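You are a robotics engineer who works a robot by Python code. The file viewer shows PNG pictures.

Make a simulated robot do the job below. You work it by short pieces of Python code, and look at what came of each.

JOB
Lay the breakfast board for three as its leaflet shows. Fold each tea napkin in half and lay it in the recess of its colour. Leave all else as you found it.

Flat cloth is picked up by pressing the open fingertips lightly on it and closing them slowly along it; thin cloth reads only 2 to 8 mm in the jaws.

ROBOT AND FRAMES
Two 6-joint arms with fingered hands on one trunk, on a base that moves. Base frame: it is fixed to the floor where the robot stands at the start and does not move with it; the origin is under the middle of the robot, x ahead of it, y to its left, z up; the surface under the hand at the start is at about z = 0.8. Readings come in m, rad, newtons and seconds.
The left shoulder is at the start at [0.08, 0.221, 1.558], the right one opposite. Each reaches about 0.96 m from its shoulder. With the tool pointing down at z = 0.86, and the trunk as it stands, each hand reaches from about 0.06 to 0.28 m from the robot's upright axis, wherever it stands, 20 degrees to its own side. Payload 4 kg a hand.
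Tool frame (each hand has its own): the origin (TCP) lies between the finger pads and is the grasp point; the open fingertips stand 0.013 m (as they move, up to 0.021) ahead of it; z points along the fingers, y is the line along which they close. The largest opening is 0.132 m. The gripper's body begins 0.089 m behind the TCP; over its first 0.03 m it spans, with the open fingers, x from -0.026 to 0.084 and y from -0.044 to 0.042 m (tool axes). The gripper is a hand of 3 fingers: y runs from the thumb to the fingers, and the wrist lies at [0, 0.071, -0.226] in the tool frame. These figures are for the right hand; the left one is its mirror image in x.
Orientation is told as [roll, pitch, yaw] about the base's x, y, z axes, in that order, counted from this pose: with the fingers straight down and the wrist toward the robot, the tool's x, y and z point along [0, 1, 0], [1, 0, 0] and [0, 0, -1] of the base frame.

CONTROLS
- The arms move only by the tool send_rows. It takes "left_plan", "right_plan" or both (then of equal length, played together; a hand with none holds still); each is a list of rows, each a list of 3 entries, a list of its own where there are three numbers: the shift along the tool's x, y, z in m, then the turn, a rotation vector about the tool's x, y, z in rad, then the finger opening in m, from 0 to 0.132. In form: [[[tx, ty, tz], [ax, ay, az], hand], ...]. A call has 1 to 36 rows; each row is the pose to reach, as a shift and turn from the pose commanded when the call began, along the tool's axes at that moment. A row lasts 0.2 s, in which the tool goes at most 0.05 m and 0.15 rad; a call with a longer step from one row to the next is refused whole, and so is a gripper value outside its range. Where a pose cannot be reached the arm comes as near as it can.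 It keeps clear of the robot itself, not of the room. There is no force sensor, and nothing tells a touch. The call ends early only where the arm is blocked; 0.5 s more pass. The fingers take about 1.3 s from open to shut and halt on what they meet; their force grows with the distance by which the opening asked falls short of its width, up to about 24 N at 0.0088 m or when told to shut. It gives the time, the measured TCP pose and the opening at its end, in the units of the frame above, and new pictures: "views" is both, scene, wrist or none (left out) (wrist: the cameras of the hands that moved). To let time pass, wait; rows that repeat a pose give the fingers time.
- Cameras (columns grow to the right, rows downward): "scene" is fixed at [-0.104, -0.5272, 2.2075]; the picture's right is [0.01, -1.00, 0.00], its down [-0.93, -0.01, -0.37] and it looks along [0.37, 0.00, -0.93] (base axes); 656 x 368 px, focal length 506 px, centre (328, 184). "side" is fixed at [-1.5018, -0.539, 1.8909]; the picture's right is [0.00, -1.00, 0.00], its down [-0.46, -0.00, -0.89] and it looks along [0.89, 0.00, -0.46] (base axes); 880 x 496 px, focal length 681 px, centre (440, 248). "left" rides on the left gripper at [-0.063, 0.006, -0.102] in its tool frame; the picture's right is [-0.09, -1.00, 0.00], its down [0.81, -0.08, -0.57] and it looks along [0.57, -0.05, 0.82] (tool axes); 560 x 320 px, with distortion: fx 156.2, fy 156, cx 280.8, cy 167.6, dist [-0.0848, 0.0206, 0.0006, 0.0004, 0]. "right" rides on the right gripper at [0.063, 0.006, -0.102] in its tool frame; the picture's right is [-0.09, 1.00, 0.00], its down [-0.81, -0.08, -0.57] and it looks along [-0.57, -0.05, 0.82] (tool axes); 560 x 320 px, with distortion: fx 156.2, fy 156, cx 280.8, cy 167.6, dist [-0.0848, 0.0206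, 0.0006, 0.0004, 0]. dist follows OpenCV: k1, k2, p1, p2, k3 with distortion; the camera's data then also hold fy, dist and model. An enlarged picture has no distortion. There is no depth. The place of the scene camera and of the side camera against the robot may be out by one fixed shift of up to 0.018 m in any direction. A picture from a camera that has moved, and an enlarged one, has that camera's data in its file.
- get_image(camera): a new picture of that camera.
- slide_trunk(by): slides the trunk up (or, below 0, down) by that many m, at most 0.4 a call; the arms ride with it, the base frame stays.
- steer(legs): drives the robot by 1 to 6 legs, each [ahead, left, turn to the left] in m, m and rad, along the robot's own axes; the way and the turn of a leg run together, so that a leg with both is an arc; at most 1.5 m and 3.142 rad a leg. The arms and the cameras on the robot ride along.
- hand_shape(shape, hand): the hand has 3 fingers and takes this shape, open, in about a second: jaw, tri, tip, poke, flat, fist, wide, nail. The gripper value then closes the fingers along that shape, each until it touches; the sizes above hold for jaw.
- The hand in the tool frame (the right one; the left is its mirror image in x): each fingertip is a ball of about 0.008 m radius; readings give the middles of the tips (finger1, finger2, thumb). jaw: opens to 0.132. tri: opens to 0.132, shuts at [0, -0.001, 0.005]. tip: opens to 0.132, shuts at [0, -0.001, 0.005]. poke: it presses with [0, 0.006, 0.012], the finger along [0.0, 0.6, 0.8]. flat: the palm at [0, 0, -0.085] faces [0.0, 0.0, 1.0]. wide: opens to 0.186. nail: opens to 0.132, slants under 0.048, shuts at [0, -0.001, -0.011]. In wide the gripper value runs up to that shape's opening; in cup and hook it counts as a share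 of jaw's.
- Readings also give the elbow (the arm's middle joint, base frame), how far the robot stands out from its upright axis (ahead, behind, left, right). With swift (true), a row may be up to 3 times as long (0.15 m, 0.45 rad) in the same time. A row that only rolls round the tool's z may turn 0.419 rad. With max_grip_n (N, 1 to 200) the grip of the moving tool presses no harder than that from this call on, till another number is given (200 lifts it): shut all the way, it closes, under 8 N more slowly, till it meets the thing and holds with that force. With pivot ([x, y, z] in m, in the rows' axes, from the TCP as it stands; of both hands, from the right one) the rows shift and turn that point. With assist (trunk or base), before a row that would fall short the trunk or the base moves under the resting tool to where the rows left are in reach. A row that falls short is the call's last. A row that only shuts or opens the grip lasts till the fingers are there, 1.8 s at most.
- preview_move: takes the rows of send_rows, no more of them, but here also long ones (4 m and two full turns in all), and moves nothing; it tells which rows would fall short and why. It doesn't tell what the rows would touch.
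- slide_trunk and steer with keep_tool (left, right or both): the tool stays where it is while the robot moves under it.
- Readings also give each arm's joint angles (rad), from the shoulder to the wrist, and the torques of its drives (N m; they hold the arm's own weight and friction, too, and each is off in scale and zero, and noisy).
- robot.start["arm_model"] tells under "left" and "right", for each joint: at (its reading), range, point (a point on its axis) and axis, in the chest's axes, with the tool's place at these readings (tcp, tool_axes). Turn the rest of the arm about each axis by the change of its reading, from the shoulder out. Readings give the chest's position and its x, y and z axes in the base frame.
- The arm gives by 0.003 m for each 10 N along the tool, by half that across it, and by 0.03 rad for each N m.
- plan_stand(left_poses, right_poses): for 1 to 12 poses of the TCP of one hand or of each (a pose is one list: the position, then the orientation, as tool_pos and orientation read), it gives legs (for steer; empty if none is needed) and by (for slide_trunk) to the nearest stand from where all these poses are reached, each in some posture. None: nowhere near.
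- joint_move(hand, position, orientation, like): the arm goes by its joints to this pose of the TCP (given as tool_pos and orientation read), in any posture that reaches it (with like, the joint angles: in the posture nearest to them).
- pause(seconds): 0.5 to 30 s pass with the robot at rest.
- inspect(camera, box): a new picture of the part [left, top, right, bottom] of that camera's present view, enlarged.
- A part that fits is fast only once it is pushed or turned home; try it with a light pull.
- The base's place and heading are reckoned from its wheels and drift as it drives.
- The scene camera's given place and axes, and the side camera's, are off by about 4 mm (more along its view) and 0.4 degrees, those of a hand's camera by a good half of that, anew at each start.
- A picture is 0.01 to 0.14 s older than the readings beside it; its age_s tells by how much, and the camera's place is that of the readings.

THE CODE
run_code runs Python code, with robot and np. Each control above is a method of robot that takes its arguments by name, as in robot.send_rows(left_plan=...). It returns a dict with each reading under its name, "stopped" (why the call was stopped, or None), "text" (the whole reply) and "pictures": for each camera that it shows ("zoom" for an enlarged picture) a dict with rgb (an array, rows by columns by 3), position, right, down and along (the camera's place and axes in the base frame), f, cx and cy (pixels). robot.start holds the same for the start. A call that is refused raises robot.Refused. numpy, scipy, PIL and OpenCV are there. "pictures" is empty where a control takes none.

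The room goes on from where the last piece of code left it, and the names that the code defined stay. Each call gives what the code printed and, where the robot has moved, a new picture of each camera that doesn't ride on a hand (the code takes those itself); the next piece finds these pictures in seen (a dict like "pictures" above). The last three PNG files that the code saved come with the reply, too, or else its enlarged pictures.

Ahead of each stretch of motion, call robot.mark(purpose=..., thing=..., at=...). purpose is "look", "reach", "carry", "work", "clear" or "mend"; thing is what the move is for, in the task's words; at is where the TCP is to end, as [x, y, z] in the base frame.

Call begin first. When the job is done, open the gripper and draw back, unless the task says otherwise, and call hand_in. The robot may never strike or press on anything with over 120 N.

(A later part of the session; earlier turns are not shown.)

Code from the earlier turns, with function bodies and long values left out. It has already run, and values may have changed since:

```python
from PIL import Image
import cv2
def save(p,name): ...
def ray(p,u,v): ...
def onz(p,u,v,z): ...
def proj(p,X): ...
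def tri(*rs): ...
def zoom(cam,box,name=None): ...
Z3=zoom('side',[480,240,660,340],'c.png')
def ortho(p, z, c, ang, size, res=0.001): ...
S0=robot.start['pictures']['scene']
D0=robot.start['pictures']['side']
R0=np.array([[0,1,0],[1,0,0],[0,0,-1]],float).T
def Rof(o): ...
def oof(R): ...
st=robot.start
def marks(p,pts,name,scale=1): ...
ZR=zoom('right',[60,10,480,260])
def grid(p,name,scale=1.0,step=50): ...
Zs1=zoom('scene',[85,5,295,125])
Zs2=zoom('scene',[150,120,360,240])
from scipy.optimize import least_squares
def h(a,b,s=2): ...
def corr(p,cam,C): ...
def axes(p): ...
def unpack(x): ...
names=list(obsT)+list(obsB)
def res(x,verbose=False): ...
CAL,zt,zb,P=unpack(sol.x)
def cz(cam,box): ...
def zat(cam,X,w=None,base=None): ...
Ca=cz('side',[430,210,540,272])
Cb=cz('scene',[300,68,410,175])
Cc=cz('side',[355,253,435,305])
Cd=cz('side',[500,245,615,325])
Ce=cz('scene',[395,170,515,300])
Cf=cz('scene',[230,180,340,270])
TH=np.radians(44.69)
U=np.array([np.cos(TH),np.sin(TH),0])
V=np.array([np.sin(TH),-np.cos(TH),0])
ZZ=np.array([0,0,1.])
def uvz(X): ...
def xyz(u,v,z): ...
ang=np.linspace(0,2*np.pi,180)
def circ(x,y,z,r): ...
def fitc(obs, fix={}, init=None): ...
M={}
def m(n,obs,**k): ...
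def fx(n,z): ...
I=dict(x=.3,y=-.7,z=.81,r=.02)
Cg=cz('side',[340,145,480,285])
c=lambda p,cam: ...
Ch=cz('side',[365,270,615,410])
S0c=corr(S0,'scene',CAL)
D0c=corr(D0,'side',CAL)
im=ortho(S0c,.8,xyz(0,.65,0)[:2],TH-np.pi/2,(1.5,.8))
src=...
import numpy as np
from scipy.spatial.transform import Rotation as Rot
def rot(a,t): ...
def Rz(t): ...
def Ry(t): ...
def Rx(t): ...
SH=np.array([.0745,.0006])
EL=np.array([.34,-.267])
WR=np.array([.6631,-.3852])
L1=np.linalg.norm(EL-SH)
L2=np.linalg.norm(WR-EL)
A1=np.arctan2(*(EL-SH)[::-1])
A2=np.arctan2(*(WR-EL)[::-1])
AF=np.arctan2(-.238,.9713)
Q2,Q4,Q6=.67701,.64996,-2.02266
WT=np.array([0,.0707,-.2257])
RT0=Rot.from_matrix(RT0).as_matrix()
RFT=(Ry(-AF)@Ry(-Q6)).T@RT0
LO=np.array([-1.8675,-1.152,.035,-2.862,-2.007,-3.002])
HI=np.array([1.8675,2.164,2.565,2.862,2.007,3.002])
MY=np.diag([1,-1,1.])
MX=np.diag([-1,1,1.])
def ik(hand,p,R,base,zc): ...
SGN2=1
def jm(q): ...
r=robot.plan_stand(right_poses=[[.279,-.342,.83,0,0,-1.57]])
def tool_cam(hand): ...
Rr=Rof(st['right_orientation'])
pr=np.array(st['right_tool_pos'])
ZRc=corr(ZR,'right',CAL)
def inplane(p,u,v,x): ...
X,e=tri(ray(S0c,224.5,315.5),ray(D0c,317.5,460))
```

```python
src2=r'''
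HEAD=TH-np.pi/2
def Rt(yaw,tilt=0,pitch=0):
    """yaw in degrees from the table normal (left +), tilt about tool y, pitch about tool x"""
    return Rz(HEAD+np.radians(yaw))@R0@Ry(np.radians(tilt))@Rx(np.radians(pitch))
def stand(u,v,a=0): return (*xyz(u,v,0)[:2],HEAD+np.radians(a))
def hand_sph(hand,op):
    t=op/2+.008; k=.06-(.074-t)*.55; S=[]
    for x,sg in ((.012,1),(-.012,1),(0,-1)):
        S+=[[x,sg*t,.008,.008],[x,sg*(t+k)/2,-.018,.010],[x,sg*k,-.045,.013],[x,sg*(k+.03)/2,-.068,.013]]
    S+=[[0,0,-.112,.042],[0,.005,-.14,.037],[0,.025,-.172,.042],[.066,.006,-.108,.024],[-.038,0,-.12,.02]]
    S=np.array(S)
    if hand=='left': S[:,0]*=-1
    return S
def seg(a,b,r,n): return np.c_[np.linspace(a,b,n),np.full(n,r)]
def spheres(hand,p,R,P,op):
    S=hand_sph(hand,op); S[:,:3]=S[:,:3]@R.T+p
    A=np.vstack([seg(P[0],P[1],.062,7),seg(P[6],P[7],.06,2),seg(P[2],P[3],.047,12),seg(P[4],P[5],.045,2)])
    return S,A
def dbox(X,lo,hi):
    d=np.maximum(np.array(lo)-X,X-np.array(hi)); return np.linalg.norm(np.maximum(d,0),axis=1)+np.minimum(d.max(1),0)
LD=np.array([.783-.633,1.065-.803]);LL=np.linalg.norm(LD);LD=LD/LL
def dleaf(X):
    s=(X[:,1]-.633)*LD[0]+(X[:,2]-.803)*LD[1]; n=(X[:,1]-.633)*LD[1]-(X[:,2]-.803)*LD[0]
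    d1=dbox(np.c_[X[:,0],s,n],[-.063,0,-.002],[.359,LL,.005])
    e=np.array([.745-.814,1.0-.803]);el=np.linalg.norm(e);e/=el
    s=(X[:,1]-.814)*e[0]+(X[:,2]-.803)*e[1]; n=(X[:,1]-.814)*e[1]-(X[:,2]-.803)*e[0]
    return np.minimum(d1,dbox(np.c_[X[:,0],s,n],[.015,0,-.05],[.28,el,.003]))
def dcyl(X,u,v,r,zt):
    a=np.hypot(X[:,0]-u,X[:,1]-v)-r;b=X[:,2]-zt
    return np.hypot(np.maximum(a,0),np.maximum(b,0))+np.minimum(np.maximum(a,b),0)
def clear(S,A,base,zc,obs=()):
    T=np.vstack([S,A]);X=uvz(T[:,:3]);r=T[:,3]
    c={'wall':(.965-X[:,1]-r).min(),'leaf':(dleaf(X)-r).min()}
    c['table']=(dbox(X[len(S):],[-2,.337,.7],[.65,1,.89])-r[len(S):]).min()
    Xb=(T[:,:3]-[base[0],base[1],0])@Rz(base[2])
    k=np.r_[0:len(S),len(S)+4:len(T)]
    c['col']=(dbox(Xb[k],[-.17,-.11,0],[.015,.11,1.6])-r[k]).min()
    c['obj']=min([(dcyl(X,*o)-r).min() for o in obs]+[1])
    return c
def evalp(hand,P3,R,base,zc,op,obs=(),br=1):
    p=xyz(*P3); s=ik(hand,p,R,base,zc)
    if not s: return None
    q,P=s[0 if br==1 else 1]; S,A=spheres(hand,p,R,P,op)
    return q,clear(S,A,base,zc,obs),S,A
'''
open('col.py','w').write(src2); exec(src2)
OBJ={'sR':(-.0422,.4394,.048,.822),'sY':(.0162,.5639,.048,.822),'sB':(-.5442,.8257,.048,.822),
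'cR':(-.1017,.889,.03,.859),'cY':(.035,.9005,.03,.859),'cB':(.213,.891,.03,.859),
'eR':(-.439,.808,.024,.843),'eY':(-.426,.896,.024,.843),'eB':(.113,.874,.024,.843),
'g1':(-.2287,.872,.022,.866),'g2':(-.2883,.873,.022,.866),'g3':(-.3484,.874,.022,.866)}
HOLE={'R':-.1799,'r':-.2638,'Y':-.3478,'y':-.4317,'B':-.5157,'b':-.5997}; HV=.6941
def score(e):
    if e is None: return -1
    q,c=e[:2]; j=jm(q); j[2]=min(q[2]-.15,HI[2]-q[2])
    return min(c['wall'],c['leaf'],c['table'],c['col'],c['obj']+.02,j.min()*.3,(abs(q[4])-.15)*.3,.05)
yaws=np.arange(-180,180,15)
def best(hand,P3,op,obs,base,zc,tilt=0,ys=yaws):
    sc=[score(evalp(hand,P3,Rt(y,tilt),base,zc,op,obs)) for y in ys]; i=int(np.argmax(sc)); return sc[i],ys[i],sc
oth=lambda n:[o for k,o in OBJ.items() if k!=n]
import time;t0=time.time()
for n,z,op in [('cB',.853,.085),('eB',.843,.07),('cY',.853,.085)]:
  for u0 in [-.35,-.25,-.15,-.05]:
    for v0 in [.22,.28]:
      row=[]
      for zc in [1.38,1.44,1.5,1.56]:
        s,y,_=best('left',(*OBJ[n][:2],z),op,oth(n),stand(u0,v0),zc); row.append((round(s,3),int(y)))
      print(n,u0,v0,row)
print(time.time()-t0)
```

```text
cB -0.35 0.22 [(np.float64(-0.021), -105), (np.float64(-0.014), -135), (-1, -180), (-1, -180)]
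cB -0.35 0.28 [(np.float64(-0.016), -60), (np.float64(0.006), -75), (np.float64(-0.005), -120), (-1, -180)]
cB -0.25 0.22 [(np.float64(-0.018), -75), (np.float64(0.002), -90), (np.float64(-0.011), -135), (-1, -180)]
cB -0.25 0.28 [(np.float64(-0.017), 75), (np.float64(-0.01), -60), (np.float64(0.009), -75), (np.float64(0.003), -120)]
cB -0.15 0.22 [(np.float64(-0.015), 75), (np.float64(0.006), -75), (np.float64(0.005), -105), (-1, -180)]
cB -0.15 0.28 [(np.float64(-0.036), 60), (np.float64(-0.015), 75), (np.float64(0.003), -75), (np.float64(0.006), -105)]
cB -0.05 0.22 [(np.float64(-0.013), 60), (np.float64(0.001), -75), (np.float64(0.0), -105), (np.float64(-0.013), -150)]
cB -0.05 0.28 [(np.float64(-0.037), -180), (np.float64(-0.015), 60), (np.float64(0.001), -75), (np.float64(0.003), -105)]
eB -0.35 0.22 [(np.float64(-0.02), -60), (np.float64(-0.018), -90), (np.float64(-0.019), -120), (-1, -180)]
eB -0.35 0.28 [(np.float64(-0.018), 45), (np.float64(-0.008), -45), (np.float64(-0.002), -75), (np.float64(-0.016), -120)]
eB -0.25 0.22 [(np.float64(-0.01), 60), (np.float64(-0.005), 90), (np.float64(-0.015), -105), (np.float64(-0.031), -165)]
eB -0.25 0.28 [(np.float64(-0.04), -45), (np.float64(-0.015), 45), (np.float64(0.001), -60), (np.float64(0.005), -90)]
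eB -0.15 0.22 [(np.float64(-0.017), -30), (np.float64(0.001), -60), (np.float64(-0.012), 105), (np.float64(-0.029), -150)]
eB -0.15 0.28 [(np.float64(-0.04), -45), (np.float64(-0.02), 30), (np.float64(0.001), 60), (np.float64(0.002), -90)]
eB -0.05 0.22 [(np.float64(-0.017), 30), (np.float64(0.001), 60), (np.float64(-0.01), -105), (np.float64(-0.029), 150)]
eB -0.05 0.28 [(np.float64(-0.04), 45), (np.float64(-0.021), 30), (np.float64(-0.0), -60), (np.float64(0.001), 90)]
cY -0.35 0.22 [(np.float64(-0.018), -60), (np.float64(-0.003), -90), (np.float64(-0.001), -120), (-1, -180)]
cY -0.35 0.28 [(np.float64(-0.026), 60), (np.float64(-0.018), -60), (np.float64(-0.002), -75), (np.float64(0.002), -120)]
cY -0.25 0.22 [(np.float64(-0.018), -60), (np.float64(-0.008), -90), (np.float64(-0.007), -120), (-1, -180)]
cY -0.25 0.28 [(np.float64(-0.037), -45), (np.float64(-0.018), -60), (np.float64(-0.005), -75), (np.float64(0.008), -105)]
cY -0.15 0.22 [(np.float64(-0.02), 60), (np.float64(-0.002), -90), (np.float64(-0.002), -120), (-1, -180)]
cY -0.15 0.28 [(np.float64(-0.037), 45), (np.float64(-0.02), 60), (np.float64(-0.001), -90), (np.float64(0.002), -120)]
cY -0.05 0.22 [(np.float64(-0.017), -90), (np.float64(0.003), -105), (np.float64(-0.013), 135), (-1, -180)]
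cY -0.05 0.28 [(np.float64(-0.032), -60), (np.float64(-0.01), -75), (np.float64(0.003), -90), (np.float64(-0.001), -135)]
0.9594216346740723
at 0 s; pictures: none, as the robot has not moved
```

```python
Zs1c=corr(Zs1,'scene',CAL)
print('door foot',uvz(onz(Zs1c,*h(445,3),0)),uvz(onz(Zs1c,*h(665,208),0)))
print('skirt foot',uvz(onz(Ch,*h(112,510,1.75),0)),uvz(onz(Ch,*h(590,860,1.75),0)))
print('other table back corner',uvz(tri(ray(Ce,*h(1537,762,2.5)),ray(corr(Z3,'side',CAL),848,334))[0]))
Cj=cz('side',[300,290,560,496]); grid(Cj,'a.png',1.5)
Ck=cz('side',[190,20,400,230]); grid(Ck,'b.png',1.5)
from scipy.optimize import differential_evolution as de
for n,z,op in [('cB',.853,.08),('eB',.843,.065),('cY',.853,.08)]:
  for tl in [10,20,30,45]:
    def f(x): return -score(evalp('left',(*OBJ[n][:2],z),Rt(x[4],x[5]),stand(*x[:3]),x[3],op,oth(n)))
    o=de(f,[(-.35,.1),(.1,.28),(-20,20),(1.2,1.58),(-180,180),(-tl,tl)],maxiter=60,popsize=15,seed=1,polish=False,tol=1e-4)
    e=evalp('left',(*OBJ[n][:2],z),Rt(o.x[4],o.x[5]),stand(*o.x[:3]),o.x[3],op,oth(n))
    print(n,tl,round(-o.fun,3),o.x.round(2),e[0].round(2),{k:round(float(v),3) for k,v in e[1].items()})
```

```text
door foot [1.6206 0.9817 0.    ] [1.3069 0.9835 0.    ]
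skirt foot [ 0.5926  0.9548 -0.    ] [0.0677 0.9296 0.    ]
other table back corner [-0.6717  0.9521  0.8202]
cB 10 0.022 [ -0.2    0.27  -8.9    1.57 -83.86   3.56] [ 0.41  0.66  0.31 -0.85 -0.99 -1.2 ] {'wall': 0.024, 'leaf': 0.022, 'table': 0.125, 'col': 0.221, 'obj': 0.02}
cB 20 0.021 [ -0.09   0.22 -13.21   1.55 -75.29   5.26] [ 0.29  0.73  0.25 -0.77 -1.19 -0.96] {'wall': 0.021, 'leaf': 0.022, 'table': 0.125, 'col': 0.227, 'obj': 0.022}
cB 30 0.024 [ -0.31   0.28 -16.91   1.54 -78.99   3.37] [ 0.8   0.71  0.31 -0.84 -0.93 -1.37] {'wall': 0.024, 'leaf': 0.025, 'table': 0.124, 'col': 0.244, 'obj': 0.021}
cB 45 0.025 [ -0.34   0.27 -18.19   1.53 -77.62   4.56] [ 0.87  0.77  0.25 -0.85 -0.89 -1.36] {'wall': 0.026, 'leaf': 0.025, 'table': 0.124, 'col': 0.255, 'obj': 0.021}
eB 10 0.018 [ -0.22   0.23 -16.6    1.55 -69.43   1.85] [ 0.42  0.71  0.25 -0.74 -1.23 -0.98] {'wall': 0.02, 'leaf': 0.018, 'table': 0.117, 'col': 0.23, 'obj': 0.003}
eB 20 0.018 [  0.07   0.28 -10.92   1.58  57.34  -6.28] [ 0.02  0.66  0.25  0.72 -1.23  0.77] {'wall': 0.018, 'leaf': 0.021, 'table': 0.117, 'col': 0.197, 'obj': 0.018}
eB 30 0.016 [ -0.06   0.27 -11.07   1.58  62.14  -5.92] [ 0.29  0.63  0.3   0.64 -1.35  0.67] {'wall': 0.016, 'leaf': 0.016, 'table': 0.118, 'col': 0.211, 'obj': 0.018}
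eB 45 0.02 [ -0.3    0.27 -15.09   1.58 -83.96  -2.43] [ 0.56  0.64  0.29 -0.85 -1.02 -1.28] {'wall': 0.022, 'leaf': 0.021, 'table': 0.115, 'col': 0.225, 'obj': -0.0}
cY 10 0.021 [ -0.19   0.27  -4.59   1.58 -85.15   6.74] [-0.03  0.68  0.25 -0.8  -1.13 -0.9 ] {'wall': 0.021, 'leaf': 0.021, 'table': 0.125, 'col': 0.197, 'obj': 0.006}
cY 20 0.02 [ -0.33   0.26 -11.76   1.58 -79.31   6.64] [ 0.38  0.61  0.38 -0.82 -1.07 -1.08] {'wall': 0.021, 'leaf': 0.02, 'table': 0.124, 'col': 0.212, 'obj': 0.004}
cY 30 0.023 [ -0.33   0.24 -14.16   1.57 -76.69   7.6 ] [ 0.43  0.68  0.28 -0.84 -1.06 -1.01] {'wall': 0.023, 'leaf': 0.023, 'table': 0.123, 'col': 0.226, 'obj': 0.003}
cY 45 0.021 [ -0.08   0.25 -17.86   1.58 -77.9    9.26] [ 0.03  0.68  0.25 -0.71 -1.27 -0.68] {'wall': 0.023, 'leaf': 0.021, 'table': 0.125, 'col': 0.201, 'obj': 0.004}
at 0 s; pictures: a.png, b.png
```

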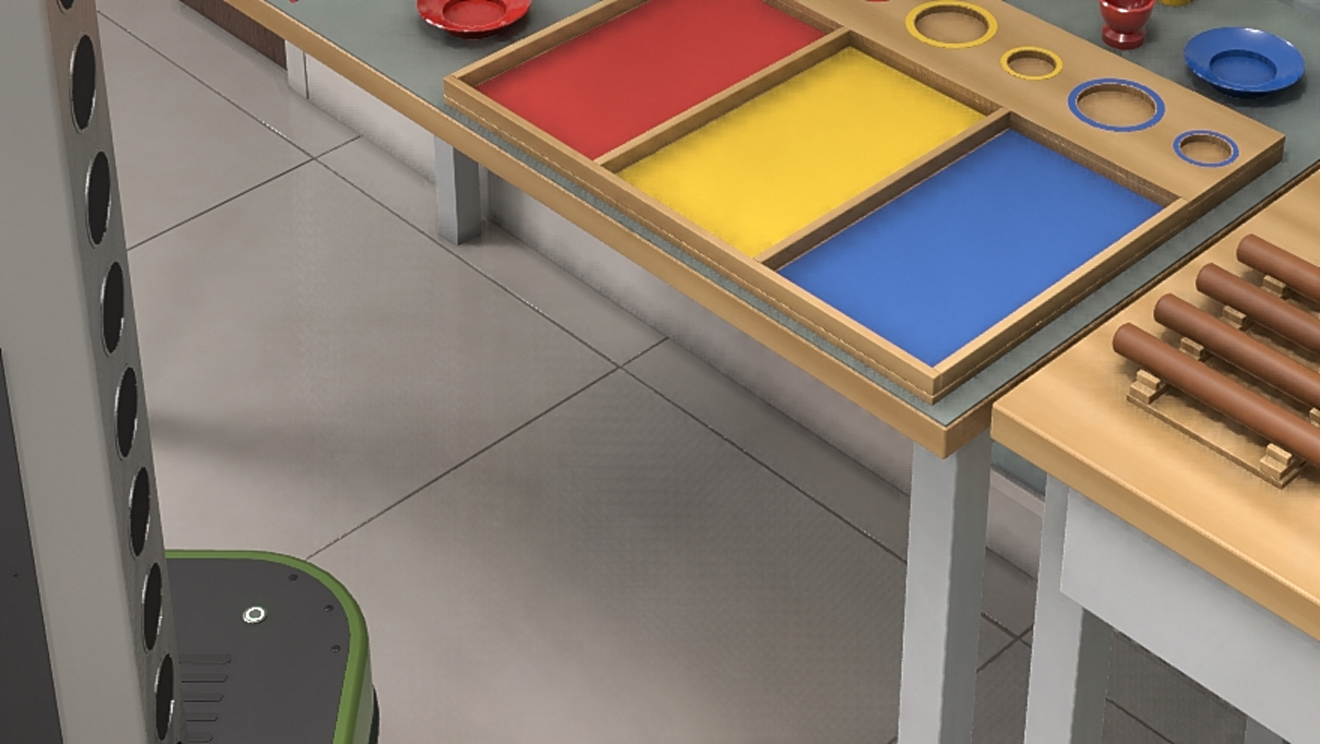

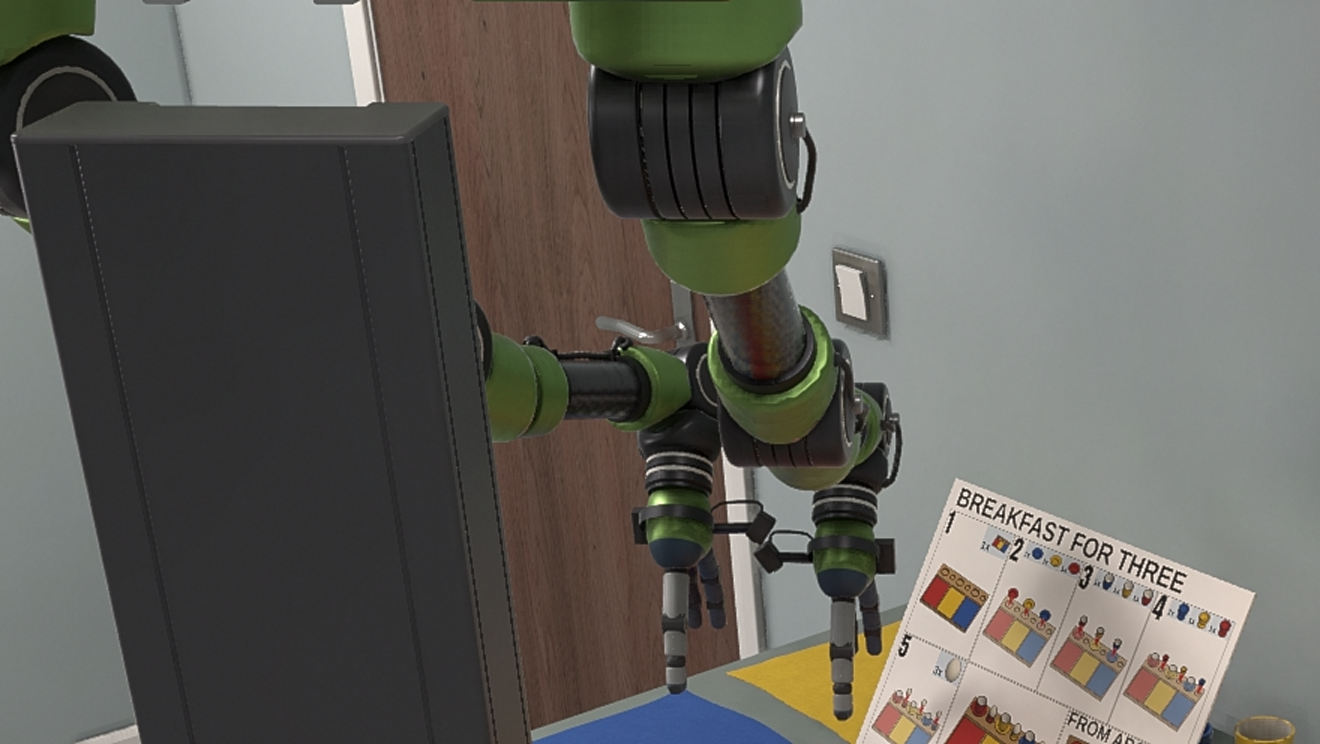

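```python
for a in [(667,338),(362,135),(305,97),(490,220),(458,246),(1033,628)]: print(uvz(onz(Cj,*h(*a,1.5),0)))
print('front leg', [uvz(onz(Cj,*h(946,600,1.5),z)) for z in (.5,.55,.6)])
WALL=.975
def spheres(hand,p,R,P,op):
    S=hand_sph(hand,op); S[:,:3]=S[:,:3]@R.T+p
    f=(P[2]-P[3])/.29; a=(P[5]-P[3])/.03
    A=np.vstack([seg(P[0],P[1],.062,7),seg(P[6],P[7],.06,2),seg(P[2],P[3]+f*.21,.044,4),seg(P[3]+f*.2,P[3]+f*.09,.033,6),seg(P[3]+f*.065,P[3]+f*.03,.043,3),seg(P[3]+a*.015,P[3]-a*.015,.044,2),seg(P[3]+a*.052,P[3]+a*.052+f*.05,.008,3)])
    return S,A
def clear(S,A,base,zc,obs=()):
    T=np.vstack([S,A]);X=uvz(T[:,:3]);r=T[:,3]
    c={'wall':(WALL-X[:,1]-r).min(),'leaf':(dleaf(X)-r).min()}
    c['table']=(dbox(X[len(S):],[-2,.337,.7],[.65,1,.89])-r[len(S):]).min()
    Xb=(T[:,:3]-[base[0],base[1],0])@Rz(base[2])
    k=np.r_[0:len(S),len(S)+4:len(T)]
    c['col']=(dbox(Xb[k],[-.17,-.11,0],[.015,.11,1.6])-r[k]).min()
    c['obj']=min([(dcyl(X,*o)-r).min() for o in obs]+[1])
    return c
# overlay model on the pictures
def overlay(p,T,name,s=1.5):
    im=cv2.resize(p['rgb'],None,fx=s,fy=s,interpolation=cv2.INTER_CUBIC)
    for x in T:
        q=proj(p,x[:3])*s; d=(x[:3]-p['position'])@p['along']
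        cv2.circle(im,(int(q[0]),int(q[1])),int(x[3]*p['f']*s/d),(0,255,255),1)
    Image.fromarray(im).save(name)
T=[]
for hnd in ['right','left']:
    p=np.array(st[hnd+'_tool_pos']);R=Rof(st[hnd+'_orientation'])
    q,P_=ik(hnd,p,R,(0.0052,0,0),1.553)[0]; T+=list(spheres(hnd,p,R,P_,.132))
T=np.vstack(T); overlay(Ck,T,'a.png'); overlay(Zs1c,T,'b.png',2)
```

```text
[0.2705 0.9591 0.    ]
[0.8722 0.9623 0.    ]
[1.0026 0.9631 0.    ]
[0.602  0.9612 0.    ]
[ 0.5877  0.8962 -0.    ]
[-0.3331  0.9041 -0.    ]
front leg [array([-0.561 ,  0.4615,  0.5   ]), array([-0.5926,  0.4207,  0.55  ]), array([-0.6243,  0.3798,  0.6   ])]
at 0 s; pictures: a.png, b.png
```

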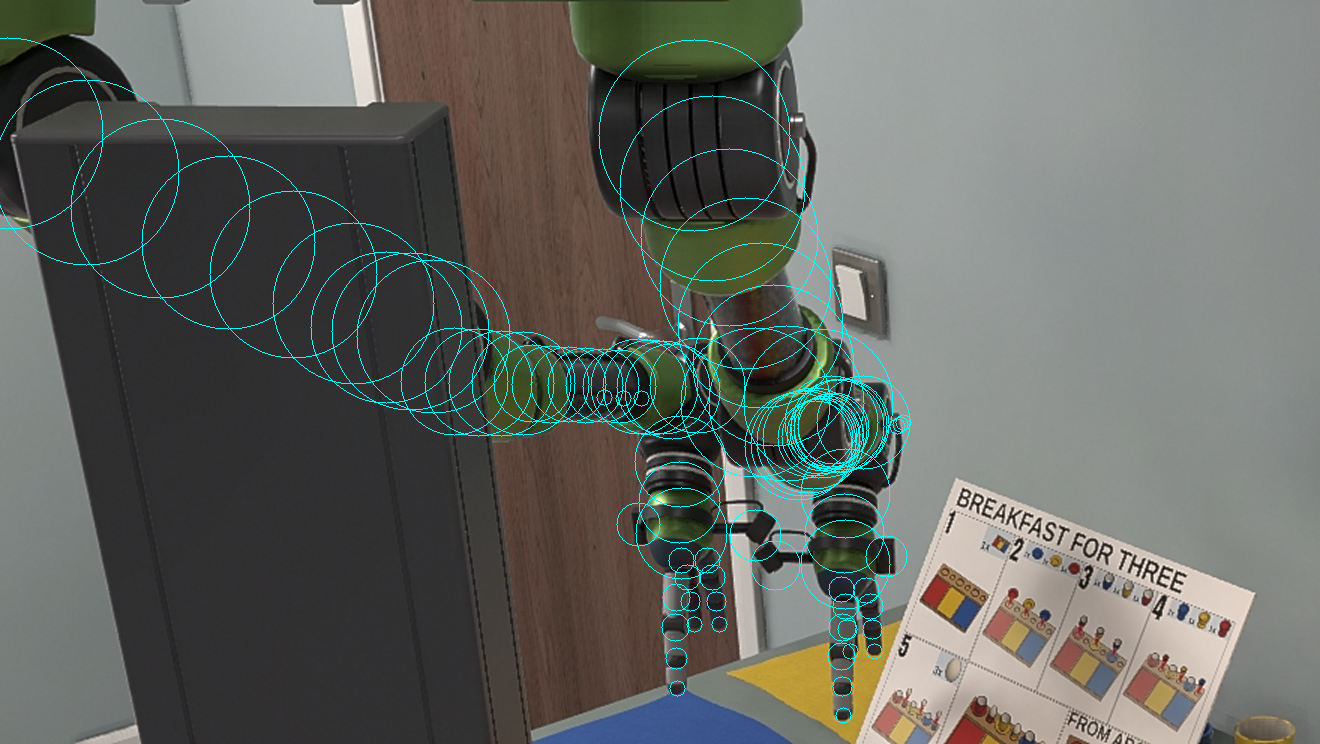

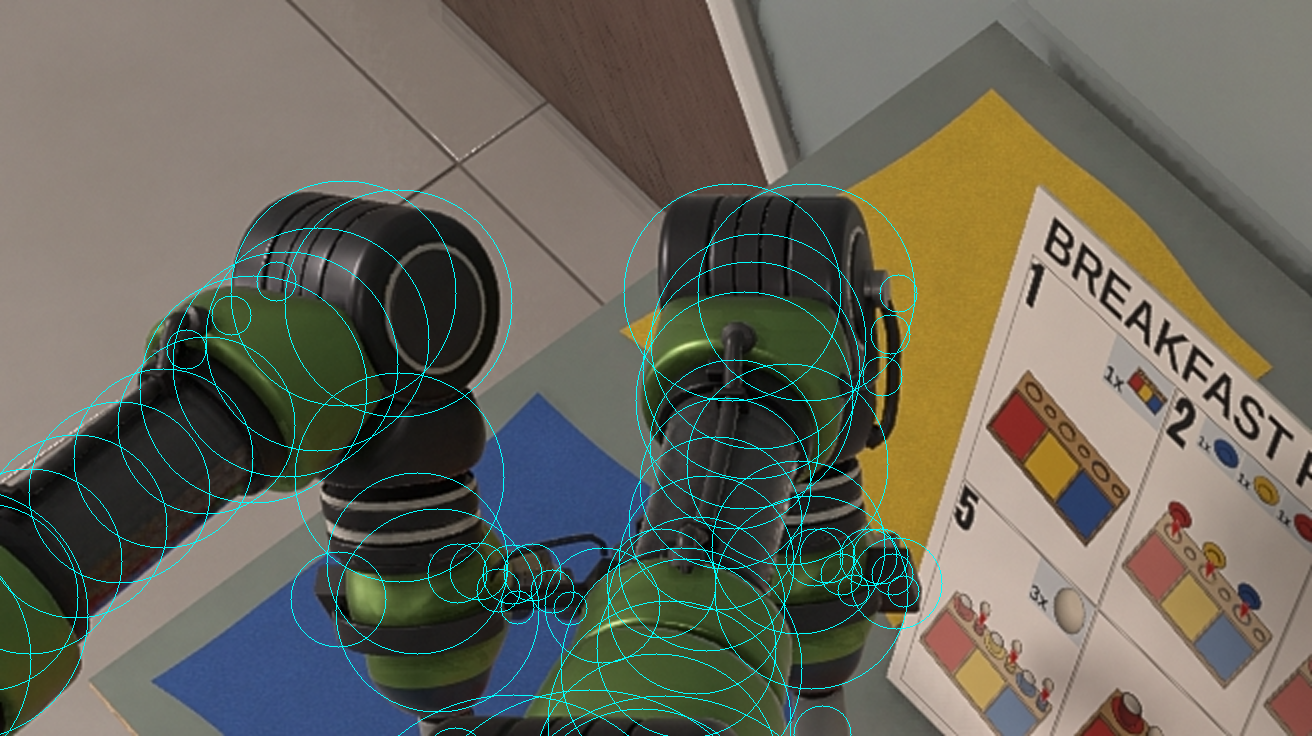

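```python
def spheres(hand,p,R,P,op):
    S=hand_sph(hand,op); S[:,:3]=S[:,:3]@R.T+p
    f=(P[2]-P[3])/.29; a=(P[5]-P[3])/.03; g=R@np.array([0,-.638,.77])
    A=np.vstack([seg(P[0],P[1],.062,7),seg(P[6],P[7],.06,2),seg(P[2],P[3]+f*.21,.044,4),seg(P[3]+f*.2,P[3]+f*.09,.033,6),seg(P[3]+f*.065,P[3]+f*.03,.043,3),seg(P[3]+a*.015,P[3]-a*.015,.044,2),seg(P[3]+a*.052,P[3]+a*.048+g*.055,.008,3)])
    return S,A
def placed(stage):
    o=[]
    if stage>=1: o+=[(HOLE[k],HV,.048,.84) for k in 'RYB']
    if stage>=2: o+=[(HOLE[k],HV,.03,.884) for k in 'RYB']
    return o
def rest(n): 
    order='sceg'; i=order.index(n[0])
    return [o for k,o in OBJ.items() if k!=n and order.index(k[0])>=i]
GZ={'s':.829,'c':.855,'e':.847,'g':.848}; DZ={'s':.017,'c':.024,'e':.017,'g':.028}; OP={'s':.118,'c':.08,'e':.066,'g':.064}
DEST={'sR':'R','sY':'Y','sB':'B','cR':'R','cY':'Y','cB':'B','eR':'r','eY':'y','eB':'b','g1':'r','g2':'y','g3':'b'}
def table(base,zcs,ys=np.arange(-150,151,10)):
    for n in OBJ:
        k=n[0]; line=n
        for hand in ['left','right']:
            line+=' | '+hand[0]
            for zc in zcs:
                a=best(hand,(*OBJ[n][:2],GZ[k]),OP[k],rest(n),base,zc,ys=ys)
                b=best(hand,(HOLE[DEST[n]],HV,GZ[k]+DZ[k]),OP[k],placed(2) if k in 'eg' else [],base,zc,ys=ys)
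                f=lambda a:'   --    ' if a[0]<0 else '%3d@%4d '%(a[0]*1000,a[1])
                line+=' ['+f(a)+f(b)+']'
        print(line)
for sd in [(-.3,.27,0),(-.3,.26,-10),(-.25,.27,0),(-.33,.27,0)]:
    print(sd); table(stand(*sd),[1.42,1.5,1.56])
```

```text
(-0.3, 0.27, 0)
sR | l [ 50@-120  43@-110 ] [ 50@-120  48@-100 ] [ 50@-120  49@-100 ] | r [ 31@  10  50@-110 ] [ 37@  50  50@-120 ] [ 43@ -10  50@-150 ]
sY | l [ 14@ -60  50@-130 ] [ 15@ -60  50@-130 ] [ 29@  70  50@-150 ] | r [ 43@ -90  50@ -80 ] [ 45@-100  50@ -80 ] [ 45@-100  50@-100 ]
sB | l [ 50@ 150  50@-150 ] [   --     50@-150 ] [   --     50@  70 ] | r [ 50@-150  50@ -90 ] [ 50@-150  50@ -90 ] [ 50@-150  50@-110 ]
cR | l [ 36@-130  49@  90 ] [ 36@-130  47@-100 ] [ 37@-140  50@-100 ] | r [ 24@-150  50@-110 ] [   --     50@-110 ] [   --     50@-120 ]
cY | l [   --     50@-130 ] [ 16@ -80  50@-130 ] [ 17@-110  50@-140 ] | r [   --     50@ -90 ] [   --     50@ -80 ] [   --     50@ -90 ]
cB | l [  3@ -70  50@-150 ] [ 12@-100  50@-150 ] [   --     50@-150 ] | r [   --     50@-100 ] [   --     50@ -90 ] [   --     50@-100 ]
eR | l [ 50@-130  32@-150 ] [ 50@  70  32@-150 ] [ 50@ 110  37@  20 ] | r [ 50@-130  32@ 150 ] [ 50@-130  32@ -30 ] [ 50@-130  43@ -10 ]
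eY | l [ 29@-150  32@-150 ] [   --     43@  10 ] [   --     43@  10 ] | r [ 29@ 140  32@-150 ] [ 29@ 140  32@-150 ] [ 29@ 140  32@-150 ]
eB | l [  4@  50  41@-150 ] [ 19@ -60  32@ 150 ] [   --       --    ] | r [   --     34@-140 ] [   --     33@-140 ] [   --     35@-140 ]
g1 | l [ 40@ 150  39@-150 ] [ 40@ 150  38@-150 ] [ 40@ 150  42@  30 ] | r [ 40@ 150  40@ 150 ] [ 40@ 150  39@ 150 ] [   --     46@ -20 ]
g2 | l [ 30@-150  42@-150 ] [ 30@-150  46@  20 ] [ 30@-150  50@   0 ] | r [ 28@ 150  41@ 150 ] [ 28@ 150  41@ 150 ] [ 30@-150  40@ 150 ]
g3 | l [ 41@-150  49@-150 ] [ 41@-150  42@ 150 ] [ 21@ 140    --    ] | r [ 41@-150  40@-130 ] [ 41@-150  40@-130 ] [ 41@-150  40@-130 ]
(-0.3, 0.26, -10)
sR | l [ 50@-120  40@-150 ] [ 50@-110  47@ -90 ] [ 50@-110  48@-100 ] | r [ 21@  10  50@-120 ] [ 29@  20  50@-150 ] [ 35@ -20  50@-150 ]
sY | l [   --     50@-130 ] [  1@  80  50@-130 ] [ 24@  70  50@-140 ] | r [ 43@ -90  50@-110 ] [ 45@-100  50@-110 ] [   --     50@-130 ]
sB | l [ 50@ 150  50@-150 ] [   --     50@-150 ] [   --     50@-150 ] | r [ 50@-150  50@-130 ] [ 50@-150  50@-130 ] [ 50@-150  50@-140 ]
cR | l [ 36@-130  40@-110 ] [ 37@-140  41@-100 ] [ 37@-140  49@ -80 ] | r [   --     50@-120 ] [   --     50@-120 ] [   --     50@-150 ]
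cY | l [   --     50@  60 ] [ 11@ -80  50@-130 ] [ 17@-100  50@-130 ] | r [   --     50@-110 ] [   --     50@-110 ] [   --     50@-120 ]
cB | l [  1@ -60  50@-150 ] [ 26@ -80  50@-150 ] [   --     50@-150 ] | r [   --     50@-130 ] [   --     50@-130 ] [   --     50@-130 ]
eR | l [ 50@-130  32@-150 ] [ 50@-130  32@-150 ] [ 50@  80  32@-150 ] | r [ 50@-130  32@ 150 ] [ 50@-130  32@ -20 ] [ 50@-130  50@   0 ]
eY | l [ 33@-140  32@-150 ] [ 17@ 140  37@  20 ] [   --     50@   0 ] | r [ 29@ 140  32@-150 ] [ 29@ 140  32@-150 ] [   --     32@ -30 ]
eB | l [   --     50@   0 ] [ 14@ -60  32@ 150 ] [  8@ -90  32@ 150 ] | r [   --     41@-150 ] [   --     41@-150 ] [   --     41@-150 ]
g1 | l [ 40@ 150  40@-150 ] [ 40@ 150  41@-150 ] [ 40@ 150  40@-150 ] | r [ 40@ 150  42@ 150 ] [   --     42@ -30 ] [   --     50@ -10 ]
g2 | l [ 30@-150  42@-150 ] [ 30@-150  42@  20 ] [ 30@-150  50@ -10 ] | r [ 28@ 150  41@ 150 ] [ 30@-150  41@ 150 ] [   --     42@-150 ]
g3 | l [ 41@-150  50@   0 ] [ 41@-150  49@-150 ] [ 41@-150  42@ 150 ] | r [ 41@-150  49@-150 ] [ 41@-150  49@-150 ] [   --     49@-150 ]
(-0.25, 0.27, 0)
sR | l [ 50@-120  42@-110 ] [ 50@-120  49@-100 ] [ 50@-120  50@-110 ] | r [ 29@ -90  50@ -60 ] [ 27@  30  50@ -60 ] [ 37@  50  50@-120 ]
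sY | l [ 41@-100  50@-150 ] [ 39@-100  50@-150 ] [ 37@-110  50@-150 ] | r [ 39@ -80  50@ -80 ] [ 42@ -90  50@ -80 ] [ 45@-100  50@ -90 ]
sB | l [   --     50@-150 ] [   --     50@  60 ] [   --     46@ 120 ] | r [ 50@-150  50@-110 ] [ 50@-150  50@-110 ] [ 50@-150  50@-120 ]
cR | l [ 34@-130  48@  90 ] [ 36@-130  47@  90 ] [ 37@-140  50@-100 ] | r [ 15@-130  50@-100 ] [   --     50@-100 ] [   --     50@-110 ]
cY | l [   --     50@-150 ] [ 15@ -80  50@-150 ] [ 16@-110  50@-150 ] | r [   --     50@ -80 ] [   --     50@ -80 ] [   --     50@ -90 ]
cB | l [  2@ -60  50@-150 ] [ 26@ -80  50@-150 ] [  3@-130  50@  80 ] | r [   --     50@-110 ] [   --     50@-110 ] [   --     50@-110 ]
eR | l [ 50@-130  32@-150 ] [ 50@  90  32@-150 ] [   --     43@  10 ] | r [ 50@-130  32@ 150 ] [ 50@-130  32@ 150 ] [ 50@-130  37@ -20 ]
eY | l [  8@ 150  32@-150 ] [   --     50@   0 ] [   --     32@-150 ] | r [ 29@ 140  32@ 150 ] [ 29@ 140  32@ 150 ] [ 29@ 140  32@ 150 ]
eB | l [   --     32@ 150 ] [ 20@ -60    --    ] [  1@-100    --    ] | r [   --     41@-150 ] [   --     41@-150 ] [   --     41@-150 ]
g1 | l [ 33@ 140  39@-150 ] [ 39@ 150  38@-150 ] [ 40@ 150  46@  20 ] | r [ 40@ 150  38@ 150 ] [ 40@ 150  38@ 150 ] [ 25@-150  42@ -30 ]
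g2 | l [ 30@-150  42@-150 ] [ 30@-150  50@ -10 ] [ 21@ 140  42@-150 ] | r [ 30@-150  37@ 150 ] [ 30@-150  38@ 150 ] [ 30@-150  37@ 150 ]
g3 | l [ 41@-150  42@ 150 ] [ 21@ 140  30@ 130 ] [   --       --    ] | r [ 41@-150  47@-150 ] [ 41@-150  45@-140 ] [ 41@-150  49@-150 ]
(-0.33, 0.27, 0)
sR | l [ 34@ -90  45@-100 ] [ 33@ -90  47@ -90 ] [ 32@ -90  49@-100 ] | r [ 35@   0  50@-120 ] [ 39@ -10  50@-120 ] [ 49@ -20  50@-150 ]
sY | l [  8@ -50  50@  60 ] [ 17@  90  50@-120 ] [ 39@  80  50@-140 ] | r [ 44@-100  50@ -90 ] [ 45@-100  50@ -90 ] [   --     50@-100 ]
sB | l [ 50@ 150  50@-150 ] [   --     50@-150 ] [   --     50@-150 ] | r [ 50@-150  50@ -90 ] [ 50@-150  50@ -90 ] [ 50@-150  50@-100 ]
cR | l [ 37@-140  50@  90 ] [ 37@-140  47@  90 ] [ 37@-140  50@ -90 ] | r [   --     50@-110 ] [   --     50@-120 ] [   --     50@-150 ]
cY | l [   --     50@  60 ] [ 16@ -80  50@-120 ] [ 18@-110  50@-130 ] | r [   --     50@ -90 ] [   --     50@ -80 ] [   --     50@ -90 ]
cB | l [ 13@ -70  50@-150 ] [  8@-110  50@-150 ] [   --     50@-150 ] | r [   --     46@-100 ] [   --     50@ -90 ] [   --     50@ -90 ]
eR | l [ 50@-130  32@-150 ] [ 50@-130  32@-150 ] [ 50@ 100  32@-150 ] | r [ 50@-130  32@ 150 ] [ 50@-130  32@ -30 ] [ 50@-130  50@   0 ]
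eY | l [ 33@-140  32@-150 ] [ 17@ 140  37@  20 ] [   --     50@   0 ] | r [ 29@ 140  32@-150 ] [ 29@ 140  32@-150 ] [ 29@ 140  32@ -30 ]
eB | l [  8@  70  43@  10 ] [ 21@ -70  32@ 150 ] [  0@-110  32@ 150 ] | r [   --     31@-130 ] [   --     31@-130 ] [   --     33@-140 ]
g1 | l [ 40@ 150  40@-150 ] [ 40@ 150  40@-150 ] [ 40@ 150  40@-150 ] | r [ 40@ 150  42@ 150 ] [ 22@-140  42@ -30 ] [   --     50@ -10 ]
g2 | l [ 30@-150  42@-150 ] [ 30@-150  42@-150 ] [ 30@-150  50@ -10 ] | r [ 28@ 150  41@ 150 ] [ 28@ 150  41@ 150 ] [ 22@-140  40@ 150 ]
g3 | l [ 41@-150  50@  10 ] [ 41@-150  49@-150 ] [ 28@ 150  42@ 150 ] | r [ 34@-140  35@-130 ] [ 38@-150  34@-120 ] [ 41@-150  39@-130 ]
at 0 s; pictures: none, as the robot has not moved
```

```python
def bestc(hand,P3,op,obs,base,zc,tilts=(0,),ys=np.arange(-130,-40,5)):
    return max((best(hand,P3,op,obs,base,zc,t,ys)[:2]+(t,) for t in tilts),key=lambda a:a[0])
for sd in [(-.28,.27,0),(-.28,.27,-5),(-.26,.27,-5),(-.26,.265,-10),(-.29,.275,0)]:
  for zc in [1.48,1.5,1.52,1.54]:
    b=stand(*sd); out=[]
    for n in ['cY','cB','eB']:
        a=bestc('left',(*OBJ[n][:2],GZ[n[0]]),OP[n[0]],rest(n),b,zc,(-4,0,4,8)); out.append('%s %3d@%d,%d'%(n,a[0]*1000,a[1],a[2]))
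    sc=best('left',(HOLE['b'],HV,.864),.066,placed(2),b,zc)[2]
    print(sd,zc,out,[int(y) for y,s in zip(yaws,sc) if s>.02])
```

```text
(-0.28, 0.27, 0) 1.48 ['cY  12@-65,4', 'cB  26@-80,0', 'eB  16@-55,0'] [75, 90, 105, 135, 150, 165]
(-0.28, 0.27, 0) 1.5 ['cY  18@-70,4', 'cB  27@-75,4', 'eB  22@-50,4'] [90, 105, 135, 150]
(-0.28, 0.27, 0) 1.52 ['cY  23@-65,8', 'cB  19@-75,8', 'eB  23@-70,0'] [105, 135]
(-0.28, 0.27, 0) 1.54 ['cY  24@-80,4', 'cB  10@-90,8', 'eB  13@-60,8'] []
(-0.28, 0.27, -5) 1.48 ['cY   7@-60,4', 'cB  20@-75,0', 'eB  10@-50,0'] [-180, 60, 75, 90, 105, 135, 150, 165]
(-0.28, 0.27, -5) 1.5 ['cY  14@-80,0', 'cB  26@-80,0', 'eB  17@-45,4'] [75, 90, 105, 135, 150, 165]
(-0.28, 0.27, -5) 1.52 ['cY  19@-60,8', 'cB  29@-75,4', 'eB  22@-50,4'] [90, 105, 135, 150, 165]
(-0.28, 0.27, -5) 1.54 ['cY  23@-65,8', 'cB  18@-115,-4', 'eB  23@-85,-4'] [105, 135]
(-0.26, 0.27, -5) 1.48 ['cY   7@-60,4', 'cB  17@-85,-4', 'eB   8@-60,-4'] [75, 90, 105, 135, 150, 165]
(-0.26, 0.27, -5) 1.5 ['cY  13@-80,0', 'cB  24@-55,8', 'eB  15@-55,0'] [90, 105, 135, 150]
(-0.26, 0.27, -5) 1.52 ['cY  19@-60,8', 'cB  29@-70,4', 'eB  22@-50,4'] [105, 135]
(-0.26, 0.27, -5) 1.54 ['cY  23@-65,8', 'cB  25@-95,0', 'eB  26@-45,8'] []
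(-0.26, 0.265, -10) 1.48 ['cY   4@-70,0', 'cB  14@-70,0', 'eB   6@-45,0'] [-180, 60, 75, 90, 105, 135, 150, 165]
(-0.26, 0.265, -10) 1.5 ['cY  10@-75,0', 'cB  21@-65,4', 'eB  12@-65,-4'] [75, 90, 105, 135, 150, 165]
(-0.26, 0.265, -10) 1.52 ['cY  16@-70,4', 'cB  27@-70,4', 'eB  18@-60,0'] [90, 105, 135, 150]
(-0.26, 0.265, -10) 1.54 ['cY  22@-75,4', 'cB  30@-75,4', 'eB  25@-65,0'] [105, 135]
(-0.29, 0.275, 0) 1.48 ['cY  10@-75,0', 'cB  25@-80,0', 'eB  14@-55,0'] [-180, 60, 75, 90, 105, 135, 150, 165]
(-0.29, 0.275, 0) 1.5 ['cY  17@-70,4', 'cB  26@-75,4', 'eB  20@-75,-4'] [75, 90, 105, 135, 150, 165]
(-0.29, 0.275, 0) 1.52 ['cY  23@-75,4', 'cB  19@-100,0', 'eB  26@-80,-4'] [90, 105, 135, 150]
(-0.29, 0.275, 0) 1.54 ['cY  24@-80,4', 'cB   9@-90,8', 'eB  15@-95,-4'] []
at 0 s; pictures: none, as the robot has not moved
```

```python
src3=r'''
class G: pass
g=G(); g.T=np.zeros(3)      # world -> odometry (dx,dy,dth about origin)
g.dz=0.
def w2o(p,R=None):
    B=Rz(g.T[2]); q=B@p+[g.T[0],g.T[1],g.dz]
    return q if R is None else (q,B@R)
def o2w(p,R=None):
    B=Rz(g.T[2]).T; q=B@(np.array(p)-[g.T[0],g.T[1],g.dz])
    return q if R is None else (q,B@R)
def basew():
    b=g.st['robot x, y, heading']; c=g.st['chest position']; p=o2w([c[0],c[1],0]); return (p[0],p[1],b[2]-g.T[2])
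def zcw(): return g.st['chest position'][2]-.004
def meas(hand): return np.array(g.st[hand+'_tool_pos']),Rof(g.st[hand+'_orientation'])
def angs(R,near=0):
    e=Rot.from_matrix(R0.T@Rz(-HEAD)@R).as_euler('ZYX',degrees=True)  # Rz(-yaw)Ry(tilt)Rx(pitch)
    y=-e[0]; y+=360*round((near-y)/360); return np.array([y,e[1],e[2]])
def cur(hand):
    p,R=o2w(*g.cmd[hand]); return np.r_[uvz(p),angs(R,g.yaw[hand]),g.op[hand]]
def mcur(hand):
    p,R=o2w(*meas(hand)); return np.r_[uvz(p),angs(R,g.yaw[hand]),g.st[hand+'_opening']]
def W(u=None,v=None,z=None,yaw=None,tilt=None,pitch=None,op=None,sp=.045,r=.04): return ([u,v,z,yaw,tilt,pitch,op],sp,r)
def dense(s0,wps):
    Pn=[np.array(s0,float)];sp=[];rr=[]
    for w,s,r in wps:
        Pn.append(np.array([a if a is not None else b for a,b in zip(w,Pn[-1])]));sp.append(s);rr.append(r)
    pts=[Pn[0]];sps=[sp[0]];a=Pn[0]
    for i in range(1,len(Pn)):
        if i<len(Pn)-1:
            l0=np.linalg.norm((Pn[i]-Pn[i-1])[:3])+1e-6;l1=np.linalg.norm((Pn[i+1]-Pn[i])[:3])+1e-6
            b=Pn[i]+(Pn[i-1]-Pn[i])*min(.5,rr[i-1]/l0);c=Pn[i]+(Pn[i+1]-Pn[i])*min(.5,rr[i-1]/l1)
        else: b=Pn[i];c=None
        for t in np.linspace(0,1,41)[1:]: pts.append(a+(b-a)*t);sps.append(sp[i-1])
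        if c is not None:
            for t in np.linspace(0,1,21)[1:]: pts.append((1-t)**2*b+2*t*(1-t)*Pn[i]+t*t*c);sps.append(sp[i-1]*(1-t)+sp[i]*t)
            a=c
    pts=np.array(pts);d=np.diff(pts,axis=0)
    cost=np.maximum.reduce([np.linalg.norm(d[:,:3],axis=1)/np.array(sps[1:]),np.linalg.norm(d[:,3:6],axis=1)/8.0,np.abs(d[:,6])/.018])+1e-9
    return pts,np.r_[0,np.cumsum(cost)]
def sample(pts,T,n=None,ease=1.5):
    L=T[-1]; n=n or max(1,int(np.ceil(L+ease)))
    t=np.arange(1,n+1)*1.; e=min(ease,n/2); vv=L/(n-e)
    s=np.where(t<e,vv*t*t/2/e,np.where(t>n-e,L-vv*(n-t)**2/2/e,vv*(t-e/2)))
    return np.array([np.interp(s,T,pts[:,k]) for k in range(7)]).T
def plan(**kw):
    D={hd:dense(cur(hd),w) for hd,w in kw.items()}
    n=max(len(sample(*d)) for d in D.values())
    return {hd:sample(*d,n=n) for hd,d in D.items()}
def pose(s): return xyz(*s[:3]),Rt(*s[3:6])
def torows(hand,S):
    p0,Rc=g.cmd[hand];rows=[]
    for s in S:
        p,R=w2o(*pose(s))
        rows.append([[float(a) for a in Rc.T@(p-p0)],[float(a) for a in Rot.from_matrix(Rc.T@R).as_rotvec()],float(np.clip(s[6],0,.132))])
    return rows
def check(PL,obs=(),base=None,zc=None,prev=True,verbose=False,other=None):
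    base=base or basew(); zc=zc or zcw(); n=len(next(iter(PL.values()))); SP={}
    for hd in ['left','right']:
        S=PL.get(hd)
        if S is None: S=[other if other is not None else cur(hd)]*n
        mins={};qs=[];SP[hd]=[]
        for i,s in enumerate(S):
            e=evalp(hd,s[:3],Rt(*s[3:6]),base,zc,max(s[6],.03),obs)
            if e is None: print(hd,'row',i+1,'UNREACHABLE'); SP[hd].append(None); continue
            qs.append(e[0]); SP[hd].append(np.vstack(e[2:]))
            if verbose and hd in PL: print(i+1,s.round(3),e[0].round(2),{k:int(v*1000) for k,v in e[1].items()})
            for k,v in e[1].items():
                if v<mins.get(k,(9,))[0]: mins[k]=(v,i+1)
        if hd in PL and qs:
            qs=np.array(qs); print(hd,n,'rows',{k:(int(v*1000),i) for k,(v,i) in mins.items()},'jm',np.min([jm(q) for q in qs],0).round(2),'|q6|min %.2f'%np.abs(qs[:,4]).min(),'dq %.2f'%(np.abs(np.diff(qs,axis=0)).max() if len(qs)>1 else 0))
    d=[(np.linalg.norm(a[:,None,:3]-b[None,:,:3],axis=2)-a[:,None,3]-b[None,:,3]).min() if a is not None and b is not None else 9 for a,b in zip(SP['left'],SP['right'])]
    print('arm-arm %d mm row %d'%(min(d)*1000,np.argmin(d)+1))
    if prev:
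        r=robot.preview_move(**{hd+'_plan':torows(hd,S[:36]) for hd,S in PL.items()}); print('preview:',' | '.join(l for l in r['text'].split('\n') if 'fingertips' not in l))
def show(hd):
    print(hd,'meas',mcur(hd).round(4),'err',(mcur(hd)-cur(hd))[:6].round(4),'\n   tips',np.array(g.st[hd+'_fingertips']).round(4).tolist(),'q',g.st[hd+'_joint angles'],'zc',g.st['chest position'][2])
def run(PL,quiet=False,**kw):
    n=len(next(iter(PL.values())))
    for i in range(0,n,36):
        r=robot.send_rows(**{hd+'_plan':torows(hd,S[i:i+36]) for hd,S in PL.items()},**kw); g.st=r
        for hd,S in PL.items():
            s=S[i:i+36][-1]; g.cmd[hd]=w2o(*pose(s)); g.yaw[hd]=s[3]; g.op[hd]=s[6]
        if r['stopped'] or 'short' in r['text']:
            print('STOP',r['stopped'],r['text'])
            for hd in PL: g.cmd[hd]=meas(hd)
            raise RuntimeError('stopped')
    if not quiet:
        for hd in PL: show(hd)
    return r
def go(hand,*w,**kw): return run(plan(**{hand:list(w)}),**kw)
def grip(hand,op,**kw):
    s=cur(hand); s[6]=op; return run({hand:np.array([s])},**kw)
def chestT():
    b=g.st['robot x, y, heading']; return np.array([b[0],b[1],g.st['chest position'][2]]),Rz(b[2])
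def ride(f):
    o0,B0=chestT(); r=f(); g.st=r; o1,B1=chestT()
    for hd in ['left','right']:
        p,R=g.cmd[hd]; g.cmd[hd]=(B1@B0.T@(p-o0)+o1,B1@B0.T@R); g.yaw[hd]+=np.degrees(Rot.from_matrix(B1@B0.T).as_rotvec()[2])
    b=basew(); print('stopped',r['stopped'],'base uv',uvz([b[0],b[1],0])[:2],'a %.2f'%np.degrees(b[2]-HEAD),'zc',r['chest position'][2])
    return r
def legto(u,v,a):
    b=basew(); t=stand(u,v,a); th=t[2]-b[2]; d=Rz(b[2]+th/2).T@np.array([t[0]-b[0],t[1]-b[1],0])
    k=1 if abs(th)<1e-6 else (th/2)/np.sin(th/2); return [float(d[0]*k),float(d[1]*k),float(th)]
def mark(purpose,thing,P3): robot.mark(purpose=purpose,thing=thing,at=[float(a) for a in w2o(xyz(*P3[:3]))])
'''
open('exe.py','w').write(src3); exec(src3)
g.st=robot.start; g.cmd={hd:(np.array(st[hd+'_tool_pos']),Rof([0,0,0])) for hd in ['left','right']}; g.yaw={'left':45,'right':45}; g.op={'left':.132,'right':.132}
print(cur('left'),cur('right'))
A=stand(-.28,.27,-5)
ys=np.arange(-220,130,10)
def strip(hand,P3,op,obs,base=A,zc=1.51,tilt=0):
    return ' '.join('%d:%d'%(y,s*1000) for y,s in zip(ys,best(hand,P3,op,obs,base,zc,tilt,ys)[2]) if s>.018)
OB=lambda *ns:[OBJ[n] for n in ns]
print('sR',strip('left',(*OBJ['sR'][:2],.829),.118,OB('sY')))
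print('sR hov',strip('left',(*OBJ['sR'][:2],.99),.118,OB('sY')))
print('R',strip('left',(HOLE['R'],HV,.846),.118,[]))
print('sY',strip('left',(*OBJ['sY'][:2],.829),.118,[]))
print('sY r',strip('right',(*OBJ['sY'][:2],.829),.118,[]))
print('Y',strip('left',(HOLE['Y'],HV,.846),.118,[]))
print('sB',strip('right',(*OBJ['sB'][:2],.829),.118,OB('eR','eY')))
print('B',strip('right',(HOLE['B'],HV,.846),.118,OB('eR')))
for n in ['eR','eY','g1','g2','g3']: print(n,strip('right',(*OBJ[n][:2],.847),.064,rest(n)))
for n in 'ryb': print(n,strip('right',(HOLE[n],HV,.864),.064,placed(2)))
```

```text
[ 0.3437  0.4524  0.9856 45.31    0.      0.      0.132 ] [ 0.2704  0.579   0.9419 45.31    0.      0.      0.132 ]
sR -150:34 -140:38 -130:45 -120:50 -110:50 -100:50 -90:50 -80:50 -70:50 -60:50 -50:44 -40:31 -30:20
sR hov -120:19 -110:21 -100:24
R -220:33 -210:32 -190:29 -180:32 -170:39 -160:43 -150:42 -140:40 -130:40 -120:40 -110:42 -100:46 -90:47 -80:29 40:20 70:20 80:27 90:36 100:35 110:32 120:30
sY 
sY r -130:21 -100:43 -90:43 -80:39 -70:29 -60:20
Y -210:39 -200:38 -190:37 -180:37 -170:38 -160:41 -150:44 -140:50 -130:50 -120:50 -110:50 -100:48 -90:28 10:29 20:49 30:50 40:50 50:50 60:50 70:50 80:50 90:50 100:49 110:45 120:42
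sB -220:46 -210:50 -200:50 -170:50 -160:50 -150:50 -140:50 -130:50 -120:50 -110:46 -100:36 -90:30 -80:27 -70:30 -60:37 -50:47 40:48 50:50 60:45 70:36 80:29 90:26 100:29 110:26 120:29
B -220:36 -210:34 -200:32 -190:31 -170:28 -160:28 -150:30 -140:34 -130:40 -120:47 -110:50 -100:50 -90:50 -80:50 -70:50 -60:26 60:33 70:50 80:50 90:50 100:50 110:45 120:41
eR -220:50 -210:50 -200:45 -190:40 -180:26 -160:38 -150:41 -140:46 -130:50 -120:50 -110:50 -100:50 -90:50 -80:50 -70:50 -60:50 -50:50 -40:45 -30:40 -20:36 -10:34 0:32 10:31 20:32 30:35 40:37 50:42 60:47 70:50 80:50 90:50 100:50 110:50 120:50
eY -220:30 -210:30 -200:27 -190:25 -180:24 -160:27 -150:27 110:23 120:26
g1 -200:46 -190:49 -180:48 -170:44 -160:29 -140:22
g2 -220:21 -210:28 -200:35 -190:42 -180:47 -170:44 -150:30 -140:22
g3 -220:21 -210:28 -200:36 -190:43 -180:46 -150:41 -140:34 -130:27 -120:20
r -220:29 -210:32 -200:37 -190:36 -180:36 -170:36 -160:37 -130:28 -120:23 -110:21 -100:22 -90:23 -80:22 -70:21 -60:23 -50:28 -40:29 -30:32 -20:22 90:23 100:22 110:21 120:23
y -220:29 -210:32 -200:37 -190:40 -180:39 -160:31 -150:32 -140:29 -130:28 -120:23 -110:21 -100:22 -90:23 -80:22 -70:21 -60:23 -50:21 80:22 90:23 100:22 110:21 120:23
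b -220:29 -210:29 -180:28 -170:31 -160:36 -150:41 -140:35 -130:31 -120:28 -110:27 -100:24 -90:23 -80:24 50:28 60:23 70:21 80:22 90:24 100:22 110:21 120:23
at 0 s; pictures: none, as the robot has not moved
```

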